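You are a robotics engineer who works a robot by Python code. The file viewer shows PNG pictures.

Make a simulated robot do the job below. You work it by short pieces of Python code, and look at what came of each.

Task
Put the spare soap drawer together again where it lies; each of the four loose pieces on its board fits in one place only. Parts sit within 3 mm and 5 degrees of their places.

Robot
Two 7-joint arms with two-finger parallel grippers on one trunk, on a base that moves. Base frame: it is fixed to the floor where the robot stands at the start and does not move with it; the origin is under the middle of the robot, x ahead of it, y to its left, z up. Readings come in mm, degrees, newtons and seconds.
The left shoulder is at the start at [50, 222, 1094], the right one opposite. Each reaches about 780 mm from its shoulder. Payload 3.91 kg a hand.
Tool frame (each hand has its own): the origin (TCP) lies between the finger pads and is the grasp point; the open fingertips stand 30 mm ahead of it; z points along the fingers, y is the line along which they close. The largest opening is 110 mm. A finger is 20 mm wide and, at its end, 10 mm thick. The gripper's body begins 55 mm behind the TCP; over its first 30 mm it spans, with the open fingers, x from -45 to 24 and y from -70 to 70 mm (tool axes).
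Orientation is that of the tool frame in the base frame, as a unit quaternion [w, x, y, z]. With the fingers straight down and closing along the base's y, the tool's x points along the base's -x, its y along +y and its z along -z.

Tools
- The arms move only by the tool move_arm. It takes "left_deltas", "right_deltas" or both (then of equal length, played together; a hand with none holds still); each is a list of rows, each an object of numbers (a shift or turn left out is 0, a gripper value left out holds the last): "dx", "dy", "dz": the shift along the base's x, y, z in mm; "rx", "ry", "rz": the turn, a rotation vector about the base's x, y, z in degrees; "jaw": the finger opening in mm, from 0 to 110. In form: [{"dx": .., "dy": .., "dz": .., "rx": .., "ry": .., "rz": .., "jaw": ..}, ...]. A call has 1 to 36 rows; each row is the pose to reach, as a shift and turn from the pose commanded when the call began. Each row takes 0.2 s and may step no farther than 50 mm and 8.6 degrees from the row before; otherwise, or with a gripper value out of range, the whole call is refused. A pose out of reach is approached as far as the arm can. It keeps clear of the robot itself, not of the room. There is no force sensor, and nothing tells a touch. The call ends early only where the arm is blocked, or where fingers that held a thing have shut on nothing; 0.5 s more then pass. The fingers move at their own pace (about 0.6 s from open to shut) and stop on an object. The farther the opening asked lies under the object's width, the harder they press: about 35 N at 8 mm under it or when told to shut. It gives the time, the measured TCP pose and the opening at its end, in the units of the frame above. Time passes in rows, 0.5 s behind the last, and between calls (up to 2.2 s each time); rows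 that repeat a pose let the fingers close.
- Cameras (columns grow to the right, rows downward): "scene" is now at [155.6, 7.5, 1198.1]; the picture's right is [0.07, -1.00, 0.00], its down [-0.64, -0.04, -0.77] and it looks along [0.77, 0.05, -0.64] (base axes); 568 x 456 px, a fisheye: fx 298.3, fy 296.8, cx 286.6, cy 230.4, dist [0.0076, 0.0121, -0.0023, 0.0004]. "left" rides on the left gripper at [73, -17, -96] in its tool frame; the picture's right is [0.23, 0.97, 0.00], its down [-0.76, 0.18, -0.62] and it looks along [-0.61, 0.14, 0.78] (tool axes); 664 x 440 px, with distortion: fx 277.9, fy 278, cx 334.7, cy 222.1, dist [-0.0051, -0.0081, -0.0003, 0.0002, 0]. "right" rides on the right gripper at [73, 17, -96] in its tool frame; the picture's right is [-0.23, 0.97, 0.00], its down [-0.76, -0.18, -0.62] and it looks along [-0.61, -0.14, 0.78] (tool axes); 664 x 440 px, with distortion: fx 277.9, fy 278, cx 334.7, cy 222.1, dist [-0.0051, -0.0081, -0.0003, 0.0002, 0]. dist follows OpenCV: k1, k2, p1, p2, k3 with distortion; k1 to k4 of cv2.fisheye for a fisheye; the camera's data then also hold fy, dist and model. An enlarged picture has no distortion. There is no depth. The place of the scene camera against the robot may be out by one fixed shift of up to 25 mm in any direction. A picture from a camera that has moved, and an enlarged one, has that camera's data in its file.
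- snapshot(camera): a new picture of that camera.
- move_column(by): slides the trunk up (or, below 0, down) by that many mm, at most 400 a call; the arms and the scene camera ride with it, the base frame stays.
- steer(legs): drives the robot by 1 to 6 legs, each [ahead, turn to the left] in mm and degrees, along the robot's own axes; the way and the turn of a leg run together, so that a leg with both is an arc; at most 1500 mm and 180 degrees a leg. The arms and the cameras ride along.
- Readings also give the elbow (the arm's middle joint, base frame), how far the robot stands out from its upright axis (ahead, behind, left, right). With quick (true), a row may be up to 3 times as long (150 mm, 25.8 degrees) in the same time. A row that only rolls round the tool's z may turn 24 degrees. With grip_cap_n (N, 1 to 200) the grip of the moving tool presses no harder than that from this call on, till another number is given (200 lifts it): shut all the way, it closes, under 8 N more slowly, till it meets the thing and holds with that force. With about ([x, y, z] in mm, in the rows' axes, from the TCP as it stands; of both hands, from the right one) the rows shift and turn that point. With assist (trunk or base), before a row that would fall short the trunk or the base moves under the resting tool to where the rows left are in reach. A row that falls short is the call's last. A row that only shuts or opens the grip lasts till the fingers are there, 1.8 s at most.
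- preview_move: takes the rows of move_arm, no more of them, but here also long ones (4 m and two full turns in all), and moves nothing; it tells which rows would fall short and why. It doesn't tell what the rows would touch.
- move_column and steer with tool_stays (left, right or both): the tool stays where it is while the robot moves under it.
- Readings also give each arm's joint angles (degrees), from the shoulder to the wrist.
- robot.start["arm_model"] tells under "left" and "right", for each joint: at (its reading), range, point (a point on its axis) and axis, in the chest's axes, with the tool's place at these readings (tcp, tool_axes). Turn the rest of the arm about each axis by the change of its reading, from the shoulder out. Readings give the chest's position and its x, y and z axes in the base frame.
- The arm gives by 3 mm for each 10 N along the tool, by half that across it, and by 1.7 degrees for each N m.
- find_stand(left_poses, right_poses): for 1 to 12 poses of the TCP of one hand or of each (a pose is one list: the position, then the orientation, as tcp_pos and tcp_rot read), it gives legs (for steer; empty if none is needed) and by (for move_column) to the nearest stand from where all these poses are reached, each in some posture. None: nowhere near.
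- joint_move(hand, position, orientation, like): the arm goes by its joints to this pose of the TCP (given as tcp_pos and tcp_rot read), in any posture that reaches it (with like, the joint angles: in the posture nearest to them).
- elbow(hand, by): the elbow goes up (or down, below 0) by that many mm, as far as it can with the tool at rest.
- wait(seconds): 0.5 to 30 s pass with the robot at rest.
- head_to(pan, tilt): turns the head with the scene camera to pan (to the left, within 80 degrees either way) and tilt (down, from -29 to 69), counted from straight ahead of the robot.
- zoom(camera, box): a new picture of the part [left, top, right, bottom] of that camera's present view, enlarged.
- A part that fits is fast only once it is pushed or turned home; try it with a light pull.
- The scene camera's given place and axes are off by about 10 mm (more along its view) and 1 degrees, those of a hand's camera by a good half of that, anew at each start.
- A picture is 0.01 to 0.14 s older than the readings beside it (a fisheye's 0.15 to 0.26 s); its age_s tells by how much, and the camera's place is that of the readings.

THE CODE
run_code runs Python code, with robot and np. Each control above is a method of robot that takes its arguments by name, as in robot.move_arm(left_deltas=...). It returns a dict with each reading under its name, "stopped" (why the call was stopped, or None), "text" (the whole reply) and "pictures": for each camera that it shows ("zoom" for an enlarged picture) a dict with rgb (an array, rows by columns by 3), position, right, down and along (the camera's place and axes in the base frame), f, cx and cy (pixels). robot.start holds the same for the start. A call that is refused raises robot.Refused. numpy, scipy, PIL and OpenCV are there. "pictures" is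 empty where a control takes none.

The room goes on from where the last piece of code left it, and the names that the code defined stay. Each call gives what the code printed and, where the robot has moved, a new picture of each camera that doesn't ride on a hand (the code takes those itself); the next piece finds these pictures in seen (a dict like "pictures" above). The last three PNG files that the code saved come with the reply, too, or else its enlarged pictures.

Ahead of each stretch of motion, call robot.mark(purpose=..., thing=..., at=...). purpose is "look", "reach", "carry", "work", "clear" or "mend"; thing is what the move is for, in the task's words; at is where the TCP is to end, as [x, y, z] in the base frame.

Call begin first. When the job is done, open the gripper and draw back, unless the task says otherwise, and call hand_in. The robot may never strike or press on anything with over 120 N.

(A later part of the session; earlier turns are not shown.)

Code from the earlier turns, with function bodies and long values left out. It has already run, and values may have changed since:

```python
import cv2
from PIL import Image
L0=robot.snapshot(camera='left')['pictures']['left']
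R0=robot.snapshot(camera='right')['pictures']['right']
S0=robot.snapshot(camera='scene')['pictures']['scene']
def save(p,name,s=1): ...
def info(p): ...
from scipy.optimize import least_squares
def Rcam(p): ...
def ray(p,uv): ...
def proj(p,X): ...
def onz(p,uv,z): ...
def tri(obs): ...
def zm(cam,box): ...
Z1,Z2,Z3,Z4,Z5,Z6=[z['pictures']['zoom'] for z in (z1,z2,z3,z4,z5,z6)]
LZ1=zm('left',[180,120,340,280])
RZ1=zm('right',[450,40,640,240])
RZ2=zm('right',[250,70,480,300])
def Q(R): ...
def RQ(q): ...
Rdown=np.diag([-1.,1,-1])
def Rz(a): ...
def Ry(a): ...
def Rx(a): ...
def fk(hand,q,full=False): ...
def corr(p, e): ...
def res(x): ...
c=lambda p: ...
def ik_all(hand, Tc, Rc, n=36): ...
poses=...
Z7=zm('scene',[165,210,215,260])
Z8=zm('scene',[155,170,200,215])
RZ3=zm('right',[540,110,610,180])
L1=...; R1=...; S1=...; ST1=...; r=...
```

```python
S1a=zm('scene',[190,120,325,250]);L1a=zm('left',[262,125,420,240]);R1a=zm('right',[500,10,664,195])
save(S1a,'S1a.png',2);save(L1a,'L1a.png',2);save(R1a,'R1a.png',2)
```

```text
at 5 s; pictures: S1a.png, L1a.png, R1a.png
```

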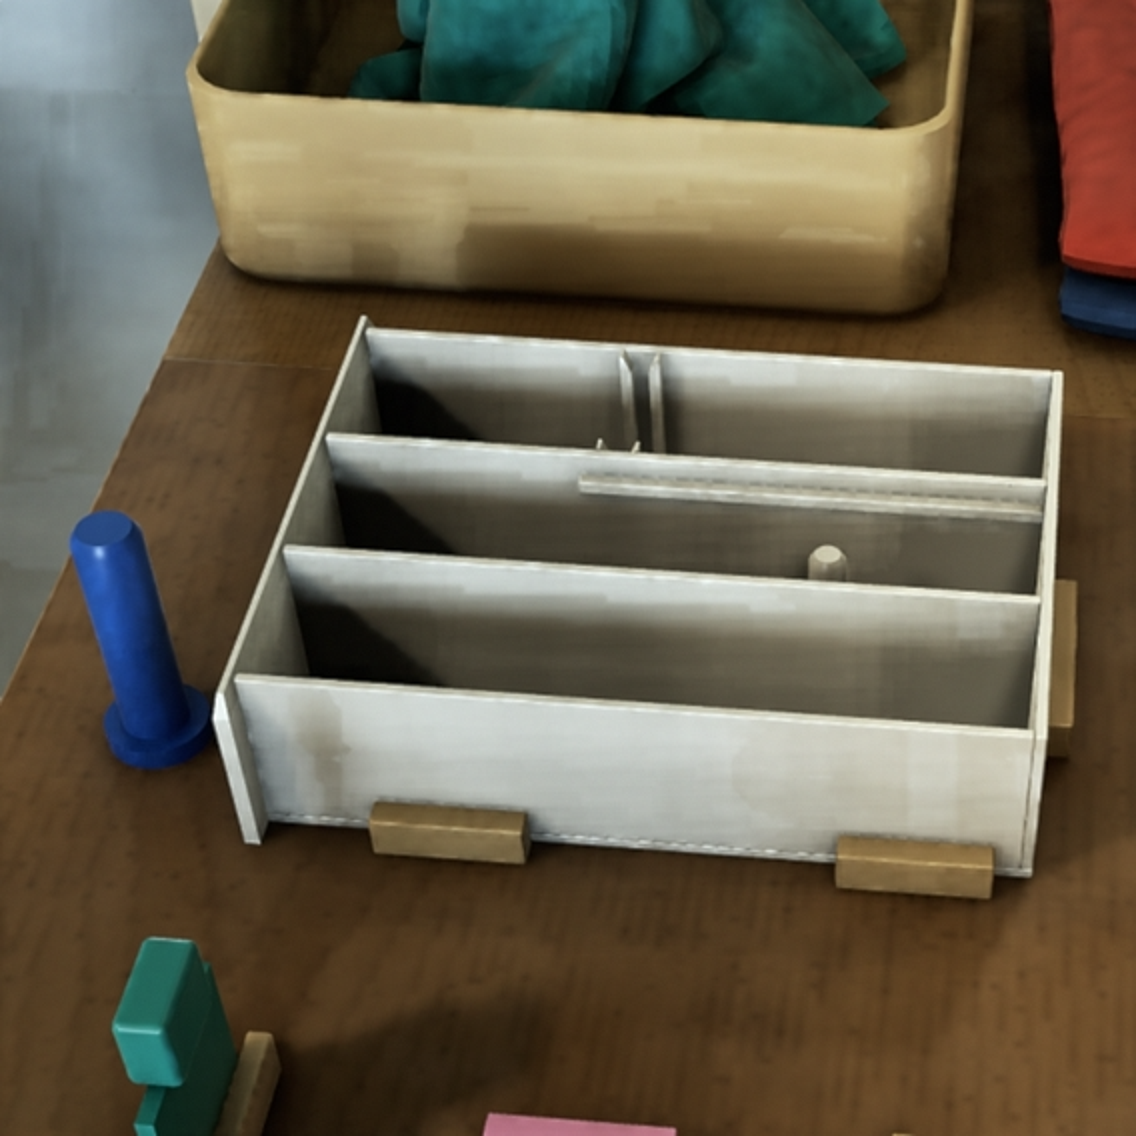

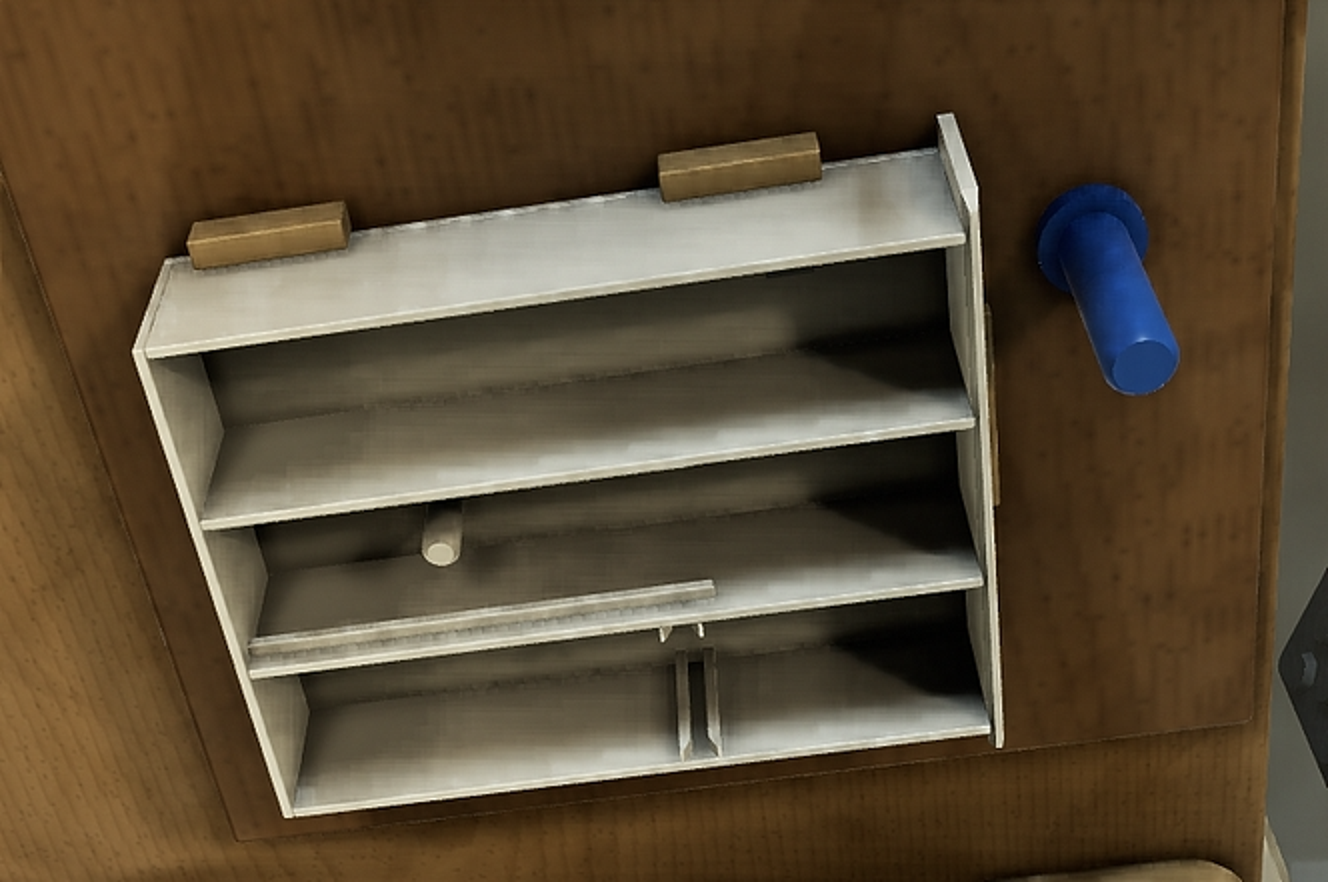

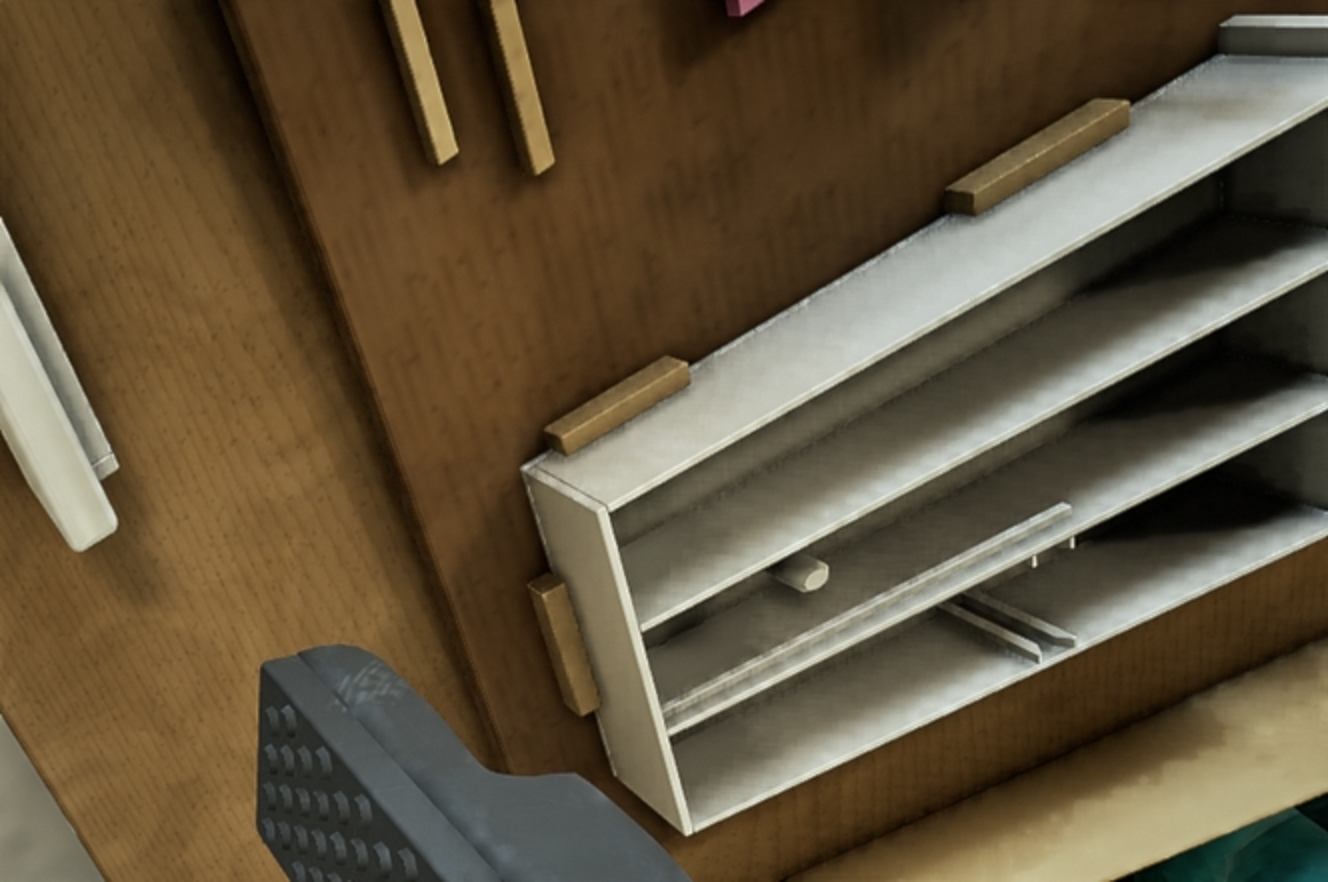

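```python
S1b=zm('scene',[185,215,320,335]);L1b=zm('left',[225,0,390,115]);S1c=zm('scene',[330,235,460,370])
save(S1b,'S1b.png',2);save(L1b,'L1b.png',2);save(S1c,'S1c.png',2)
```

```text
at 5 s; pictures: S1b.png, L1b.png, S1c.png
```

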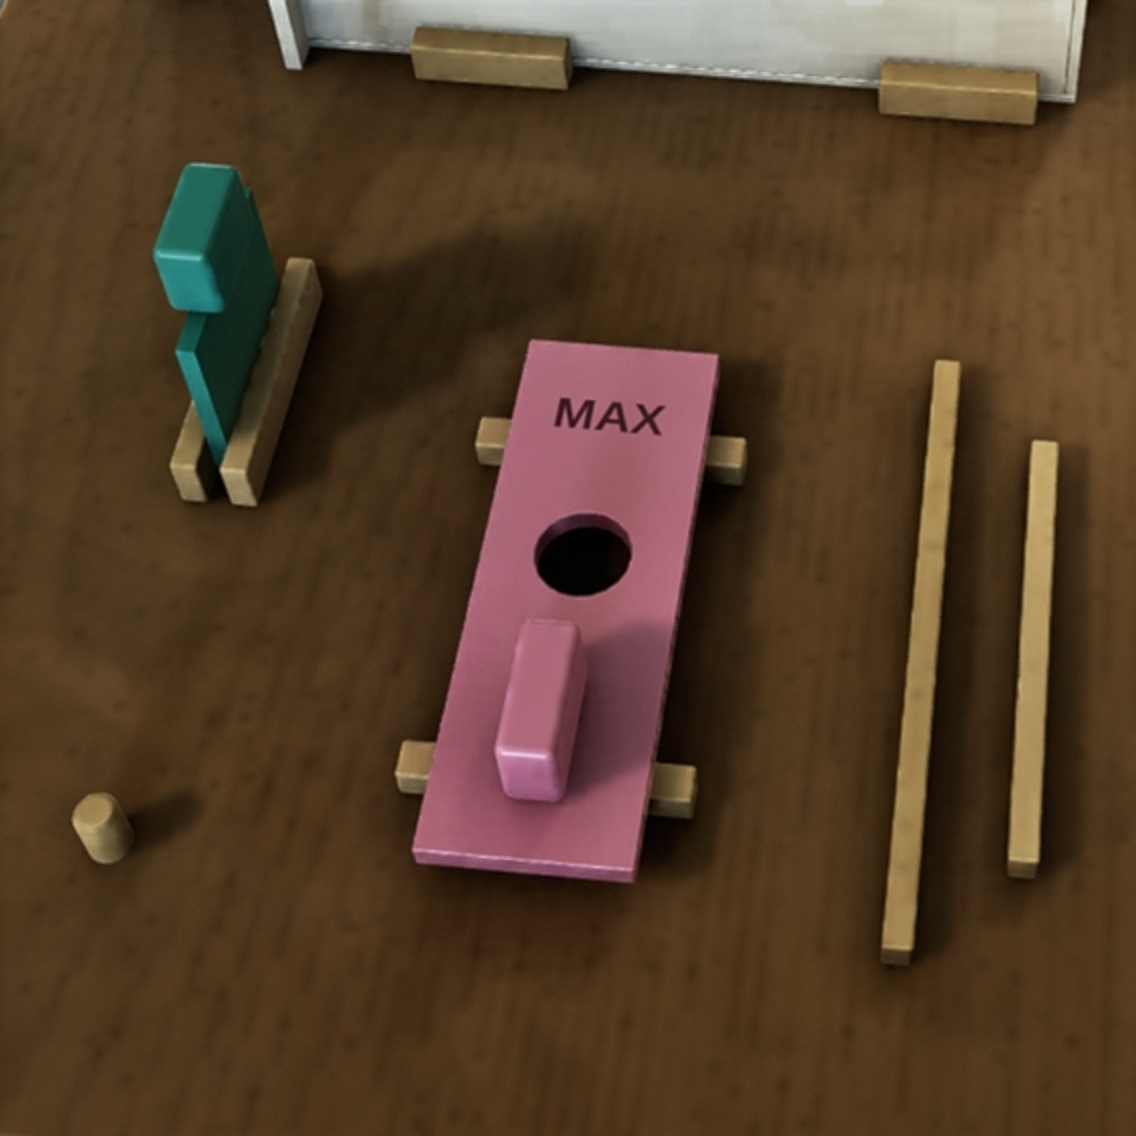

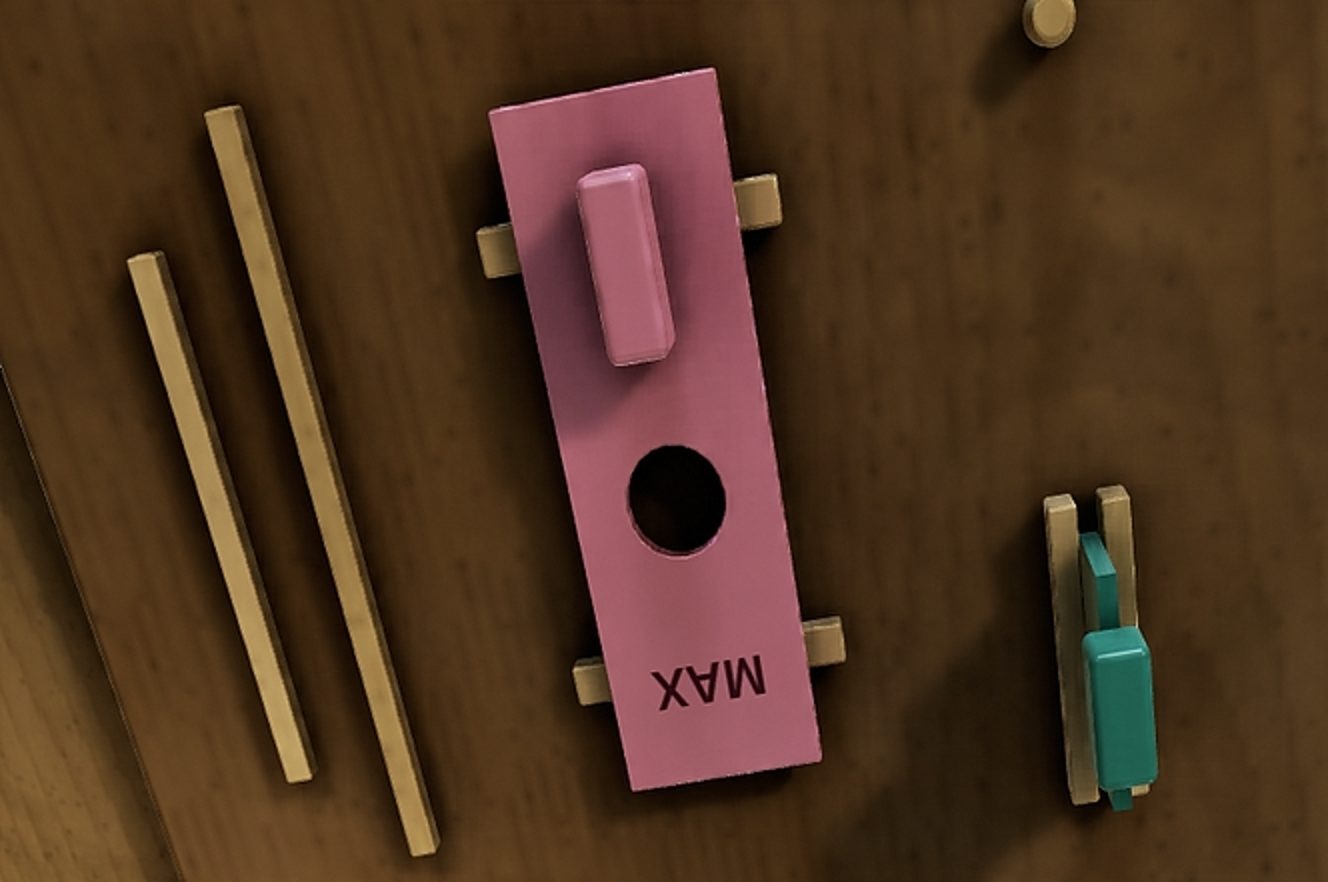

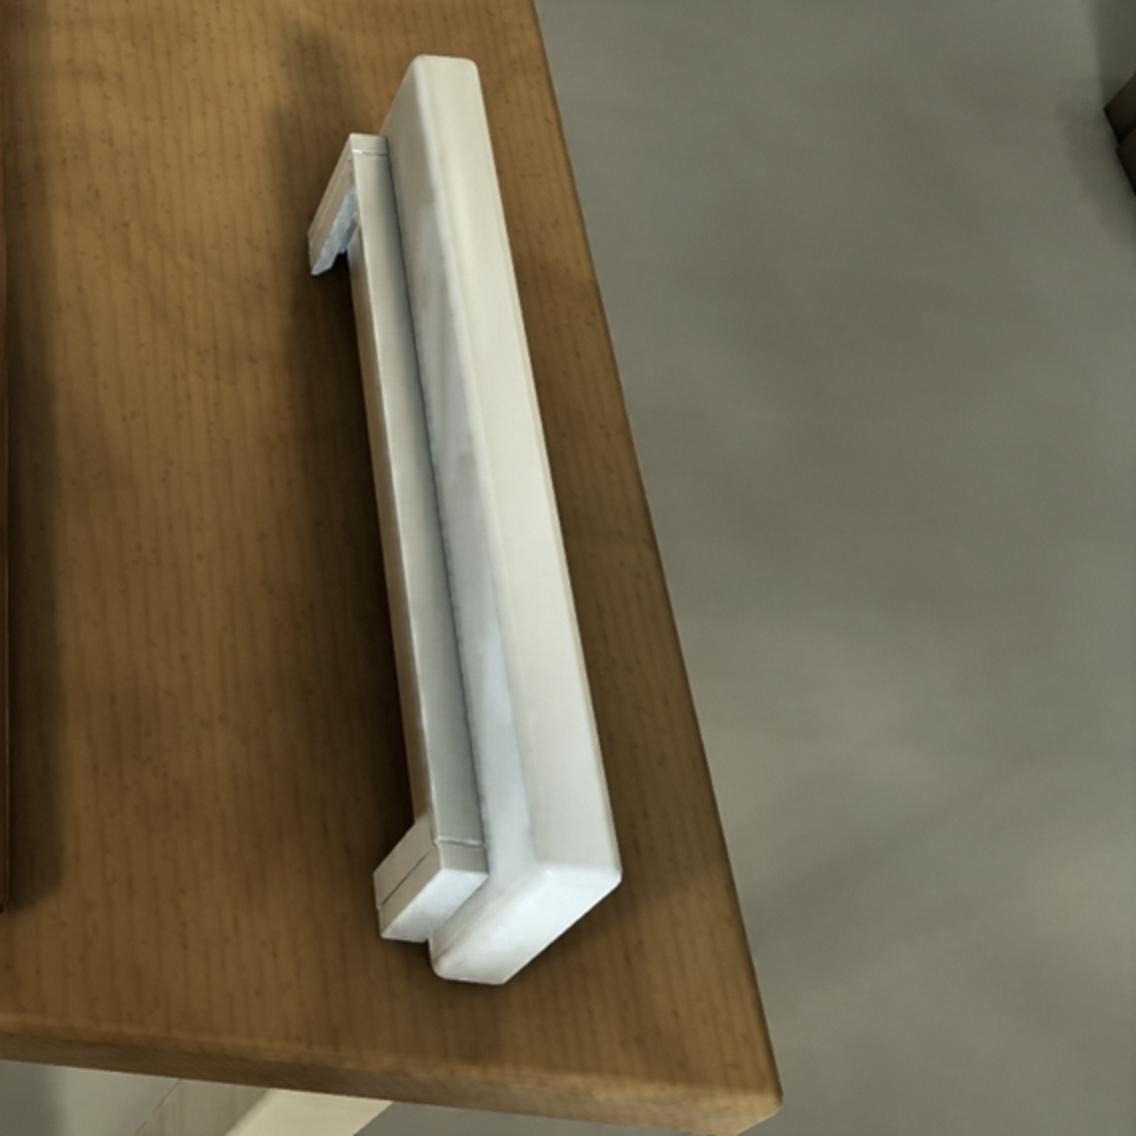

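```python
L1c=zm('left',[70,0,240,145]);S1d=zm('scene',[365,320,420,372]);S1e=zm('scene',[362,235,412,285])
save(L1c,'L1c.png',2);save(S1d,'S1d.png',2);save(S1e,'S1e.png',2)
```

```text
at 5 s; pictures: L1c.png, S1d.png, S1e.png
```

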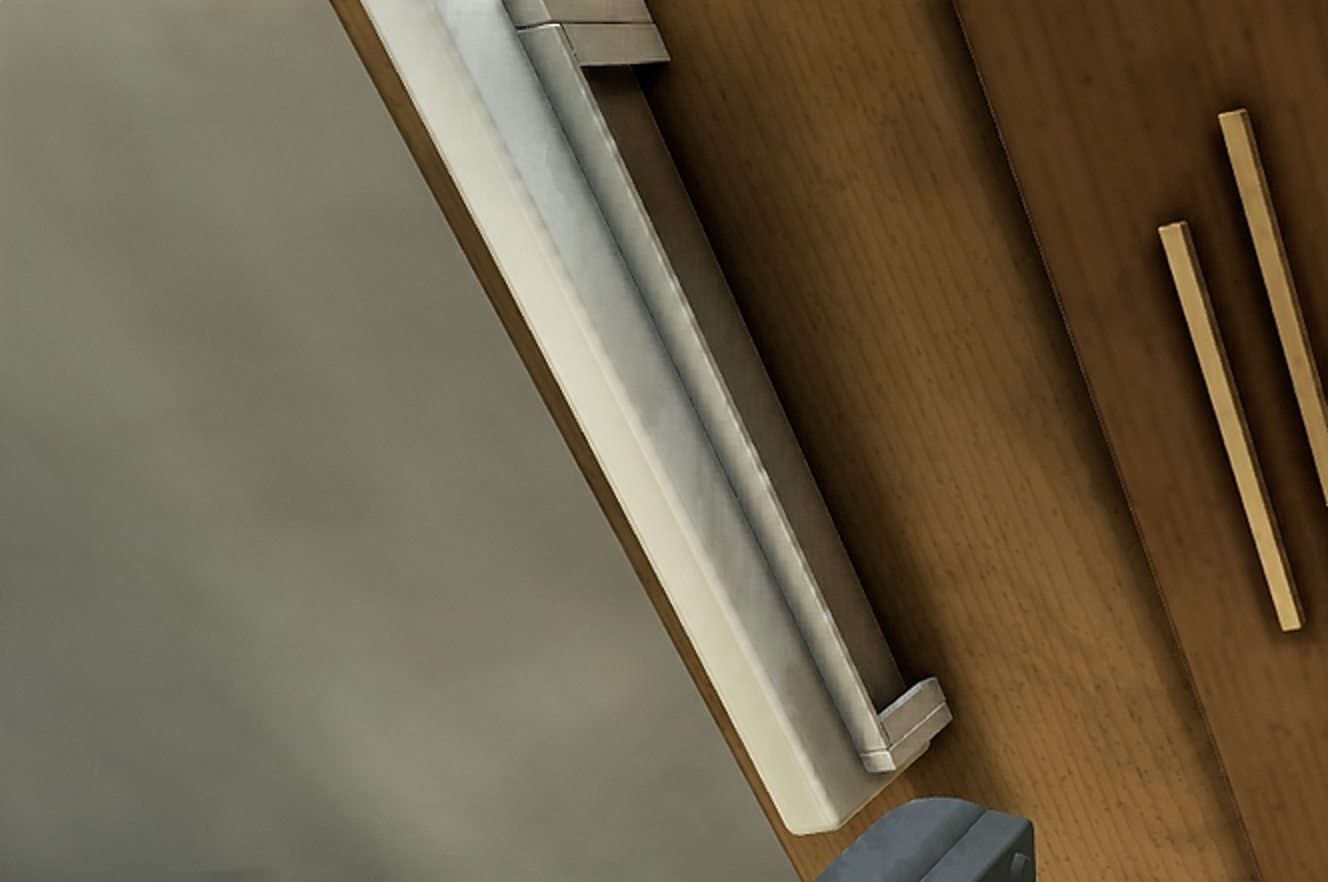

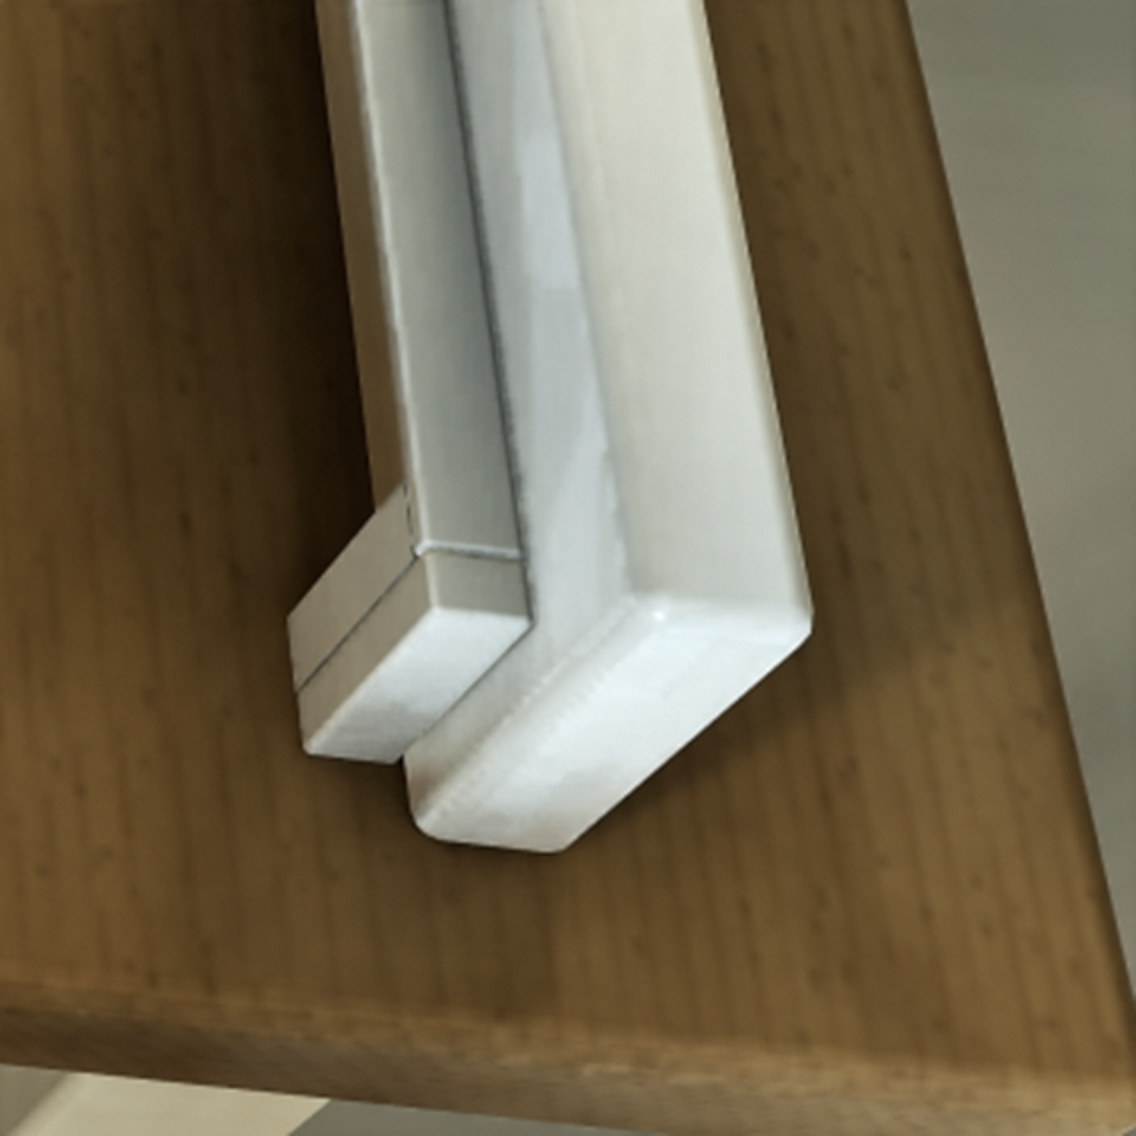

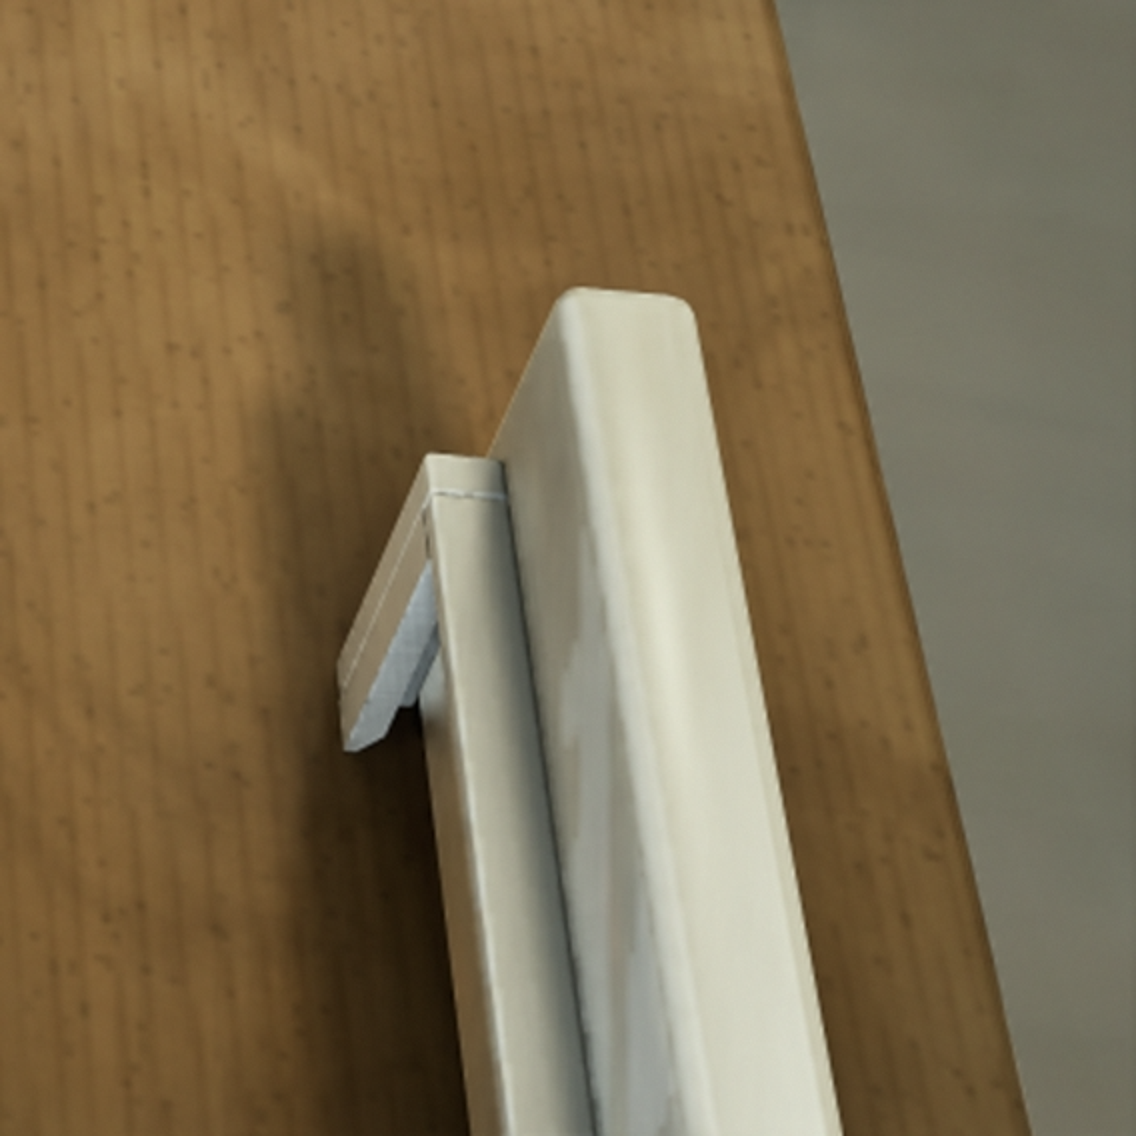

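```python
F1a=zm('left',[100,115,260,255]);F1b=zm('left',[390,170,550,310])
def toolcam(hand='left'):
    s=-1 if hand=='left' else 1
    return dict(position=np.array([73,17*s,-96.]))
def draw(p,X,name,s=2,lines=(),col=(255,0,0),rad=3):
    im=np.array(Image.fromarray(p['rgb']).resize((int(p['rgb'].shape[1]*s),int(p['rgb'].shape[0]*s)),Image.BICUBIC))
    f=lambda uv:tuple(int(round(((v+.5)*s-.5)*16)) for v in uv)
    if len(X):
        for uv in proj(p,X): cv2.circle(im,f(uv),rad*16,col,1,cv2.LINE_AA,4)
    for ln in lines:
        uv=proj(p,ln)
        for i in range(len(uv)-1): cv2.line(im,f(uv[i]),f(uv[i+1]),col,1,cv2.LINE_AA,4)
    Image.fromarray(im).save(name)
T=np.array(ST1['left_tcp_pos']);R=RQ(ST1['left_tcp_rot'])
print(R.T@(L1['position']-T), R.T@Rcam(L1))
T0=np.array(robot.start['left_tcp_pos']);R0_=RQ(robot.start['left_tcp_rot'])
np.set_printoptions(precision=4);print(R0_.T@(L0['position']-T0), Rdown.T@Rcam(L0), (Rz(-12.7)@Rdown).T@Rcam(L1));np.set_printoptions(precision=2)
for p,n,y in ((F1a,'Fa.png',-55),(F1b,'Fb.png',55)):
    draw(p,[],n,lines=[np.array([[10,y,-30],[10,y,30],[-10,y,30],[-10,y,-30]])@R.T+T])
```

```text
[ 71.8  -16.65 -95.7 ] [[ 0.23 -0.76 -0.61]
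 [ 0.97  0.18  0.14]
 [ 0.   -0.62  0.78]]
[ 73.8071 -16.5    -96.5478] [[ 0.2277 -0.7617 -0.6066]
 [ 0.9738  0.1787  0.141 ]
 [ 0.0009 -0.6228  0.7824]] [[ 0.2279 -0.7619 -0.6063]
 [ 0.9737  0.179   0.1412]
 [ 0.0009 -0.6225  0.7826]]
at 5 s; pictures: Fa.png, Fb.png
```

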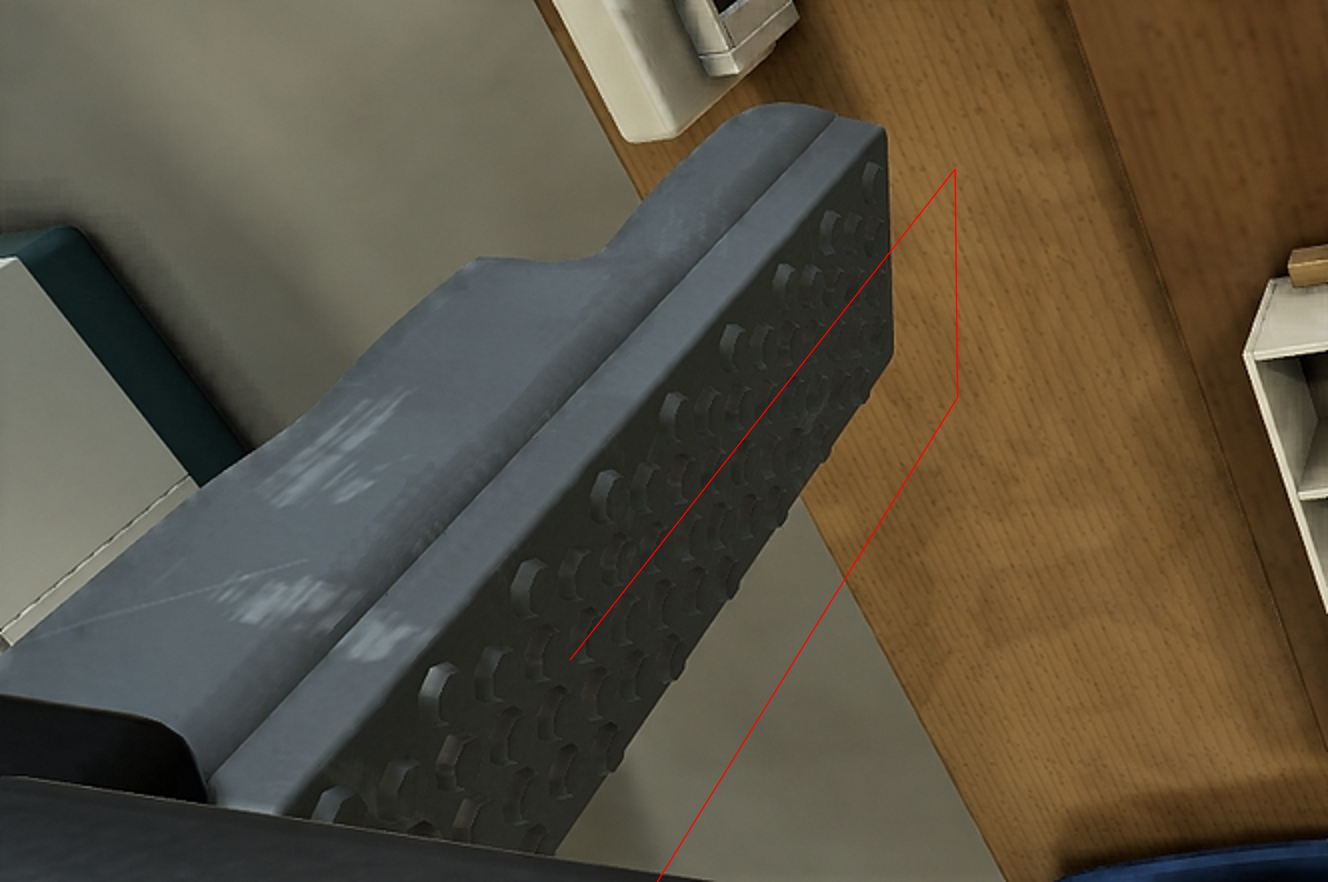

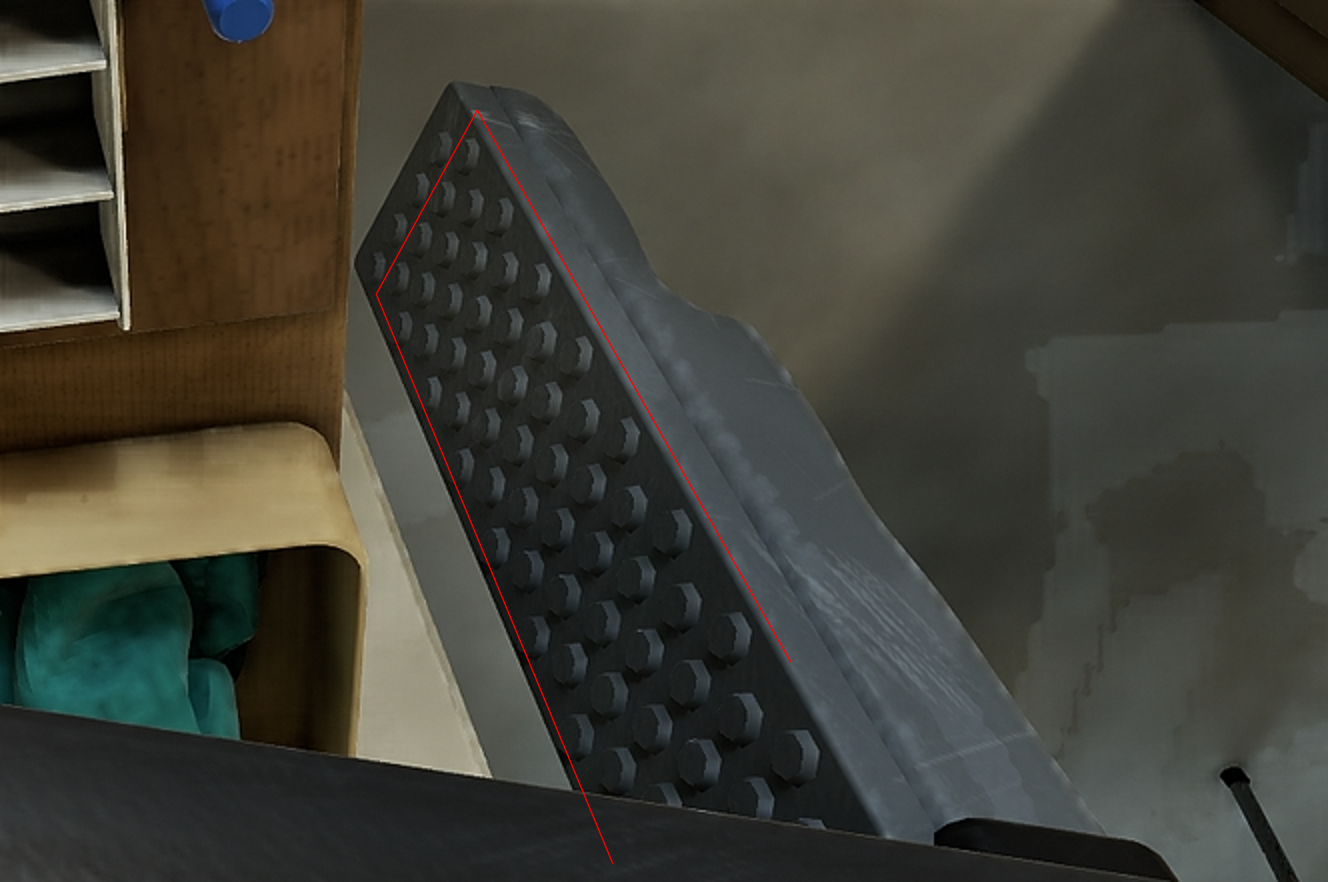

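```python
def orth(M):
    U,_,V=np.linalg.svd(M);return U@V
CT={'left':(np.array([73.04,-17.02,-96.]),orth(np.array([[0.2270,0.9739,0],[-0.7620,0.1776,-0.6226],[-0.6064,0.1413,0.7825]]).T)),
    'right':(np.array([73.04,17.02,-96.]),orth(np.array([[-0.2270,0.9739,0],[-0.7620,-0.1776,-0.6226],[-0.6064,-0.1413,0.7825]]).T))}
VIEWS={};OBS=[]
def addview(name,cam,pics,st=None,stand=1):
    p=pics[0];pos=np.array(p['position'],float);R=orth(Rcam(p))
    if st is not None:
        Rt=RQ(st[cam+'_tcp_rot']);R=orth(R*2+Rt@CT[cam][1]);Rt=R@CT[cam][1].T
        pos=(pos+np.array(st[cam+'_tcp_pos'])+Rt@CT[cam][0])/2
    VIEWS[name]=dict(cam=cam,pos=pos,R=R,stand=stand,e=np.zeros(6))
    for q in pics:q['view']=name
def ob(p,d,s=2,sig=1.0):
    for k,uv in d.items(): OBS.append((k,p,((uv[0]+.5)/s-.5,(uv[1]+.5)/s-.5),sig))
addview('S0','scene',[S0,Z1,Z2,Z3,Z4,Z5,Z6,Z7,Z8],stand=0)
addview('L0','left',[L0,LZ1],robot.start,0);addview('R0','right',[R0,RZ1,RZ2,RZ3],robot.start,0)
addview('S1','scene',[S1,S1a,S1b,S1c,S1d,S1e]);addview('L1','left',[L1,L1a,L1b,L1c,F1a,F1b],ST1);addview('R1','right',[R1,R1a],ST1)
ob(S1a,dict(dNR=(1047,731),dFR=(1062,372),w1L=(236,677),w2L=(285,548),w3L=(328,435),w4L=(368,329),w2R=(1039,599),w3R=(1046,481),pipe=(827,553),blue=(104,528),wbL=(245,842),wbR=(260,843),wsL=(214,719),wsR=(229,720),
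 b1bL=(373,853),b1bR=(525,864),b1tL=(369,823),b1tR=(523,834),b2bL=(836,888),b2bR=(991,898),b2tL=(837,858),b2tR=(994,868)))
ob(L1a,dict(dNR=(133,351),dFR=(285,817),w1L=(965,238),w2L=(974,423),w3L=(982,582),w4L=(989,730),w2R=(203,526),w3R=(251,674),pipe=(440,552),blue=(1143,366),wbL=(952,113),wbR=(938,115),wsL=(978,187),wsR=(963,189),
 b1bL=(817,132),b1bR=(658,154),b1tL=(821,152),b1tR=(660,175),b2bL=(345,201),b2bR=(191,222),b2tL=(342,222),b2tR=(187,243)))
ob(R1a,dict(dNR=(599,513),dFR=(686,835),w2R=(643,628),w3R=(669,734),pipe=(817,577),wbL=(1233,15),wbR=(1220,23),b1bL=(1095,98),b1tL=(1118,99),b1bR=(946,190),b1tR=(968,195),b2bL=(666,355),b2tL=(684,362),b2bR=(544,429),b2tR=(560,438),
 r1FL=(554,163),r1FR=(536,175),r2FL=(458,154),r2FR=(441,165)))
ob(S1b,dict(pFL=(531,340),pFR=(718,354),pNL=(413,849),pNR=(635,869),hole=(583,555),peg=(95,809),r1FL=(936,361),r1FR=(960,362),r1NL=(883,948),r1NR=(913,950),r2FL=(1032,441),r2FR=(1058,442),r2NL=(1009,860),r2NR=(1039,862),tNL=(176,350),tNR=(193,351)))
ob(L1b,dict(pFL=(821,762),pFR=(633,791),pNL=(715,69),pNR=(489,111),hole=(676,500),peg=(1051,19),r1FL=(436,853),r1FR=(413,856),r1NL=(234,108),r1NR=(205,113),r2FL=(311,779),r2FR=(288,783),r2NL=(155,255),r2NR=(127,260),tNL=(1115,573),tNR=(1096,576),tFR=(1114,810)))
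ob(Z3,dict(peg=(99,380),hole=(296,260),pNL=(243,371),pFL=(259,194),pFR=(340,190),pNR=(340,365)),1,1.5)
ob(LZ1,dict(peg=(383,73),hole=(252,166),pNL=(274,59),pFL=(298,240),pFR=(232,237),wbL=(427,333),wbR=(421,332)),1,1.5)
ob(RZ1,dict(peg=(408,58),hole=(252,226),pNL=(286,104),pFL=(289,286),pNR=(205,135),blue=(513,415)),1,1.5)
ob(RZ3,dict(tNL=(373,187),tNR=(351,194),tFR=(329,376)),1,1.5)
ob(Z7,dict(tNL=(248,283),tNR=(263,283),wbL=(292,140),wbR=(307,139)),1,1.5)
ob(Z8,dict(blue=(253,203),wbL=(398,465),wbR=(412,464),wsL=(367,343),wsR=(381,343),w1L=(384,306),w2L=(409,220),w3L=(431,146),w4L=(450,77)),1,1.5)
ob(Z5,dict(pipe=(238,251),dNR=(443,337),dFR=(403,115),w2R=(418,254),w3R=(406,183)),1,1.5)
ob(RZ2,dict(pipe=(567,374),dNR=(495,345)),1,1.5)
# panel: top corners of channel block (inner side), near and far; bottom near corner
ob(S1d,dict(cN=(432,609),cNs=(418,552),cNb=(305,752),cNlb=(288,622)),2,2)
ob(S1e,dict(cF=(426,453),cFs=(432,493),cFlb=(345,751)),2,2)
ob(L1c,dict(cNs=(560,23),cF=(896,770),cFs=(887,747),cNlb=(669,62),cFlb=(935,678)),2,1.5)
ob(R1a,dict(cF=(119,467),cFs=(111,452)),2,1.5)
ob(Z6,dict(cN=(278,424),cNs=(272,411),cF=(146,98),cFs=(149,106),cNb=(253,506),cNlb=(243,479)),1,1.5)
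c2=lambda uv:((uv[0]+.5)/2-.5,(uv[1]+.5)/2-.5)
# finger observations: (pic, uv, x, side, half opening, z or None for a line)
FO=[(F1a,c2((887,126)),10,-1,55,30),(F1a,c2((893,355)),-10,-1,55,30),(F1a,c2((280,812)),10,-1,55,None),(F1a,c2((556,853)),-10,-1,55,None),
    (F1b,c2((452,80)),10,1,55,30),(F1b,c2((354,263)),-10,1,55,30),(F1b,c2((884,836)),10,1,55,None),(F1b,c2((574,791)),-10,1,55,None)]
MOUNT={k:np.zeros(6) for k in ('scene','left','right')};PT={};G=dict(st=np.zeros(3),fing=np.zeros(3))
rv=lambda v:cv2.Rodrigues(np.radians(np.array(v,float)))[0]
def vpose(v,m=None,e=None,st=None):
    m=MOUNT[v['cam']] if m is None else m; e=v['e'] if e is None else e; st=G['st'] if st is None else st
    pos=v['pos']+e[:3]; R=rv(e[3:])@v['R']; pos=pos+R@m[:3]; R=R@rv(m[3:])
    if v['stand']==0: A=rv([0,0,st[2]]);pos=A@pos+[st[0],st[1],0];R=A@R
    return pos,R
def C(p):
    q=dict(p);pos,R=vpose(VIEWS[p['view']]);q['position']=pos;q['right'],q['down'],q['along']=R.T;return q
def nxy(p,uv):
    o,d=ray(p,uv);d=Rcam(p).T@d;return d[:2]/d[2]
LEVEL=[['dNR','dFR','w1L','w2L','w3L','w4L','w2R','w3R'],['pFL','pFR','pNL','pNR','hole'],['r1FL','r1FR','r1NL','r1NR','r2FL','r2FR','r2NL','r2NR'],['wbL','wbR','b1bL','b1bR','b2bL','b2bR'],['b1tL','b1tR','b2tL','b2tR'],['cN','cNs','cF','cFs']]
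TOOLOBS=[]  # (pic, uv, hand view name, point in tool frame, sig)
def BA(verbose=True):
    from collections import Counter
    cnt=Counter(k for k,_ in {(k,p['view']) for k,p,_,_ in OBS}); ks=[k for k in dict.fromkeys(o[0] for o in OBS) if cnt[k]>1]
    vs=list(VIEWS);cams=list(MOUNT)
    O=[o for o in OBS if o[0] in ks]
    ki=np.array([ks.index(o[0]) for o in O]);vi=np.array([vs.index(o[1]['view']) for o in O]);xy=np.array([nxy(o[1],o[2]) for o in O]);w=np.array([o[1]['f']/o[3] for o in O])
    fo=[(np.r_[nxy(p,uv),1],x,s,h,z) for p,uv,x,s,h,z in FO]
    to=[(vs.index(p['view']),nxy(p,uv),vs.index(hv),np.array(X,float),p['f']/sg) for p,uv,hv,X,sg in TOOLOBS]
    nv=len(vs)
    def un(x): return x[:18].reshape(3,6),x[18:21],x[21:24],x[24:24+6*nv].reshape(nv,6),x[24+6*nv:].reshape(-1,3)
    def f(x,parts=False):
        M,st,fg,E,X=un(x)
        P=[vpose(VIEWS[v],M[cams.index(VIEWS[v]['cam'])],E[i],st) for i,v in enumerate(vs)]
        pos=np.array([p[0] for p in P]);R=np.array([p[1] for p in P])
        c=np.einsum('ni,nij->nj',X[ki]-pos[vi],R[vi]);r1=(c[:,:2]/c[:,2:]-xy)*w[:,None]
        o=CT['left'][0]+CT['left'][1]@M[1,:3];Rc=CT['left'][1]@rv(M[1,3:]);r2=[]
        for d,xx,s,h,z in fo:
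            d=Rc@d;d=d/np.linalg.norm(d);Xp=np.array([xx*(1+fg[1]/10),s*(h+0.6+fg[0]),30+fg[2]])
            if z is None: n=np.cross(d,[0,0,1]);r2.append((Xp-o)@n/np.linalg.norm(n)/0.2)
            else: r2+=list(np.cross(Xp-o,d)/0.2)
        r4=[]
        for a_,xy_,b_,Xt,w_ in to:
            v=VIEWS[vs[b_]];Rt=rv(E[b_,3:])@v['R']@CT[v['cam']][1].T;Tt=v['pos']+E[b_,:3]-Rt@CT[v['cam']][0]
            cc=(Tt+Rt@Xt-pos[a_])@R[a_];r4+=list((cc[:2]/cc[2]-xy_)*w_)
        r3=[]
        for g in LEVEL:
            z=np.array([X[ks.index(k),2] for k in g if k in ks])
            if len(z): r3+=list((z-z.mean())/0.3)
        if parts: return r1,np.array(r2),np.array(r4)
        sg=np.array([[10,10,14,.8,.8,.8],[4,4,6,.5,.5,.5],[4,4,6,.5,.5,.5]])
        se=np.array([([5,5,3,.2,.2,.2] if VIEWS[v]['cam']=='scene' else [.5,.5,.5,.06,.06,.06]) for v in vs])
        return np.r_[r1.ravel(),r2,r3,r4,(M/sg).ravel(),st/[3,3,.3],fg/[.5,.4,.4],(E/se).ravel()]
    X0=np.array([PT[k] if k in PT else tri([(C(p),uv) for kk,p,uv,_ in O if kk==k])[0] for k in ks])
    x0=np.r_[np.ravel([MOUNT[k] for k in cams]),G['st'],G['fing'],np.ravel([VIEWS[v]['e'] for v in vs]),X0.ravel()]
    s=least_squares(f,x0,loss='soft_l1',f_scale=1.5,x_scale='jac',max_nfev=60)
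    M,G['st'],G['fing'],E,X=un(s.x)
    for k,m in zip(cams,M):MOUNT[k]=m
    for v,e in zip(vs,E):VIEWS[v]['e']=e
    for k,x in zip(ks,X):PT[k]=x
    r1,r2,r4=f(s.x,True);sd=un(np.sqrt(np.diag(np.linalg.inv(s.jac.T@s.jac))))
    G['sd']=dict(zip(ks,sd[4]))
    if verbose:
        print('cost',s.cost,'rms',np.sqrt((r1**2).mean()),'\nmount',M,'\nst',G['st'],'fing',G['fing'],'\nfres',r2,'tool',r4)
        for v in vs: print(v,VIEWS[v]['e'])
        print('bad',[(o[0],o[1]['view'],np.round(r,1).tolist()) for o,r in zip(O,r1) if np.abs(r).max()>2])
BA()
for k in PT: print(k,PT[k],G['sd'][k])
```

```text
cost 38.845738979509726 rms 0.4969098497863592 
mount [[ 0.27  2.93 -0.62  0.5   0.66  0.01]
 [ 2.2   3.46  2.87  0.02  0.48 -0.05]
 [ 0.71 -3.78  7.63  0.19  0.1   0.77]] 
st [ 1.37 -0.67  0.03] fing [ 0.24 -0.26 -0.04] 
fres [ 0.23 -0.04  0.1   0.5   0.22  0.39 -0.14 -0.74 -0.12  0.14 -0.13 -0.16  0.27 -0.25  0.3   0.19] tool []
S0 [-1.78  0.05  0.12 -0.    0.01  0.06]
L0 [ 0.03  0.04 -0.09  0.    0.01  0.01]
R0 [ 0.03 -0.06 -0.05 -0.02 -0.   -0.01]
S1 [ 1.07  0.04 -0.38 -0.03 -0.05 -0.09]
L1 [-0.03 -0.06  0.16 -0.01  0.01  0.  ]
R1 [-0.02  0.08 -0.02  0.02 -0.    0.  ]
bad [('dNR', 'S1', [0.1, 2.9]), ('b1tL', 'R1', [2.9, 1.6]), ('pNL', 'L0', [-1.4, 2.1]), ('dNR', 'R0', [-0.5, 2.3])]
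dNR [688.47  46.21 868.98] [2.55 1.51 4.25]
dFR [833.26  70.21 868.91] [3.72 1.67 4.27]
w1L [657.06 240.69 869.  ] [2.3  1.6  4.25]
w2L [705.35 248.6  868.98] [2.68 1.72 4.26]
w3L [752.04 256.2  868.97] [3.08 1.85 4.26]
w4L [800.38 264.22 868.99] [3.49 1.98 4.27]
w2R [736.92  57.6  868.94] [2.92 1.54 4.26]
w3R [783.81  65.12 868.89] [3.31 1.59 4.26]
pipe [750.25 116.28 860.02] [3.07 1.44 4.37]
blue [678.53 281.57 889.01] [2.49 1.88 4.11]
wbL [646.72 243.19 820.31] [2.27 1.63 4.64]
wbR [647.18 239.37 820.47] [2.28 1.61 4.64]
wsL [647.22 243.44 863.05] [2.26 1.6  4.31]
wsR [648.03 239.94 862.68] [2.27 1.59 4.31]
b1bL [651.98 210.16 820.33] [2.29 1.49 4.64]
b1bR [658.33 171.5  820.44] [2.34 1.37 4.64]
b1tL [652.76 210.19 830.  ] [2.3  1.5  4.56]
b1tR [659.39 171.56 830.08] [2.33 1.37 4.56]
b2bL [671.33  92.96 820.34] [2.44 1.38 4.64]
b2bR [677.66  54.17 820.46] [2.5  1.52 4.64]
b2tL [672.29  93.14 830.07] [2.44 1.38 4.56]
b2tR [678.72  54.45 830.17] [2.5  1.51 4.56]
r1FL [595.18  59.89 827.1 ] [1.91 1.38 4.5 ]
r1FR [596.01  54.59 827.15] [1.92 1.4  4.5 ]
r2FL [579.49  33.95 827.13] [1.83 1.49 4.5 ]
r2FR [580.36  28.65 827.2 ] [1.83 1.52 4.5 ]
pFL [572.81 148.5  833.22] [1.74 1.15 4.42]
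pFR [579.59 106.49 833.23] [1.78 1.2  4.42]
pNL [451.91 128.88 833.18] [1.31 1.02 4.42]
pNR [458.81  86.32 833.19] [1.33 1.13 4.42]
hole [522.37 118.67 833.31] [1.47 1.1  4.42]
peg [443.75 190.8  833.15] [1.31 1.08 4.44]
r1NL [459.03  37.45 827.1 ] [1.37 1.38 4.5 ]
r1NR [459.95  31.85 827.13] [1.37 1.41 4.5 ]
r2NL [482.29  18.08 827.13] [1.42 1.51 4.5 ]
r2NR [483.26  12.39 827.15] [1.42 1.55 4.5 ]
tNL [528.5  206.54 866.67] [1.43 1.2  4.15]
tNR [529.24 203.03 866.28] [1.44 1.19 4.15]
tFR [572.88 210.05 867.08] [1.68 1.31 4.19]
cN [ 439.26 -110.78  850.37] [1.49 2.46 4.38]
cNs [ 444.35 -109.43  850.32] [1.48 2.44 4.37]
cNb [ 438.36 -110.61  807.12] [1.78 2.51 5.1 ]
cNlb [ 451.4  -109.29  804.83] [1.62 2.47 4.85]
cF [613.89 -84.63 850.35] [2.16 2.29 4.37]
cFs [607.98 -85.52 850.38] [2.12 2.29 4.37]
cFlb [601.41 -86.79 804.53] [2.42 2.41 5.19]
at 5 s; pictures: none, as the robot has not moved
```

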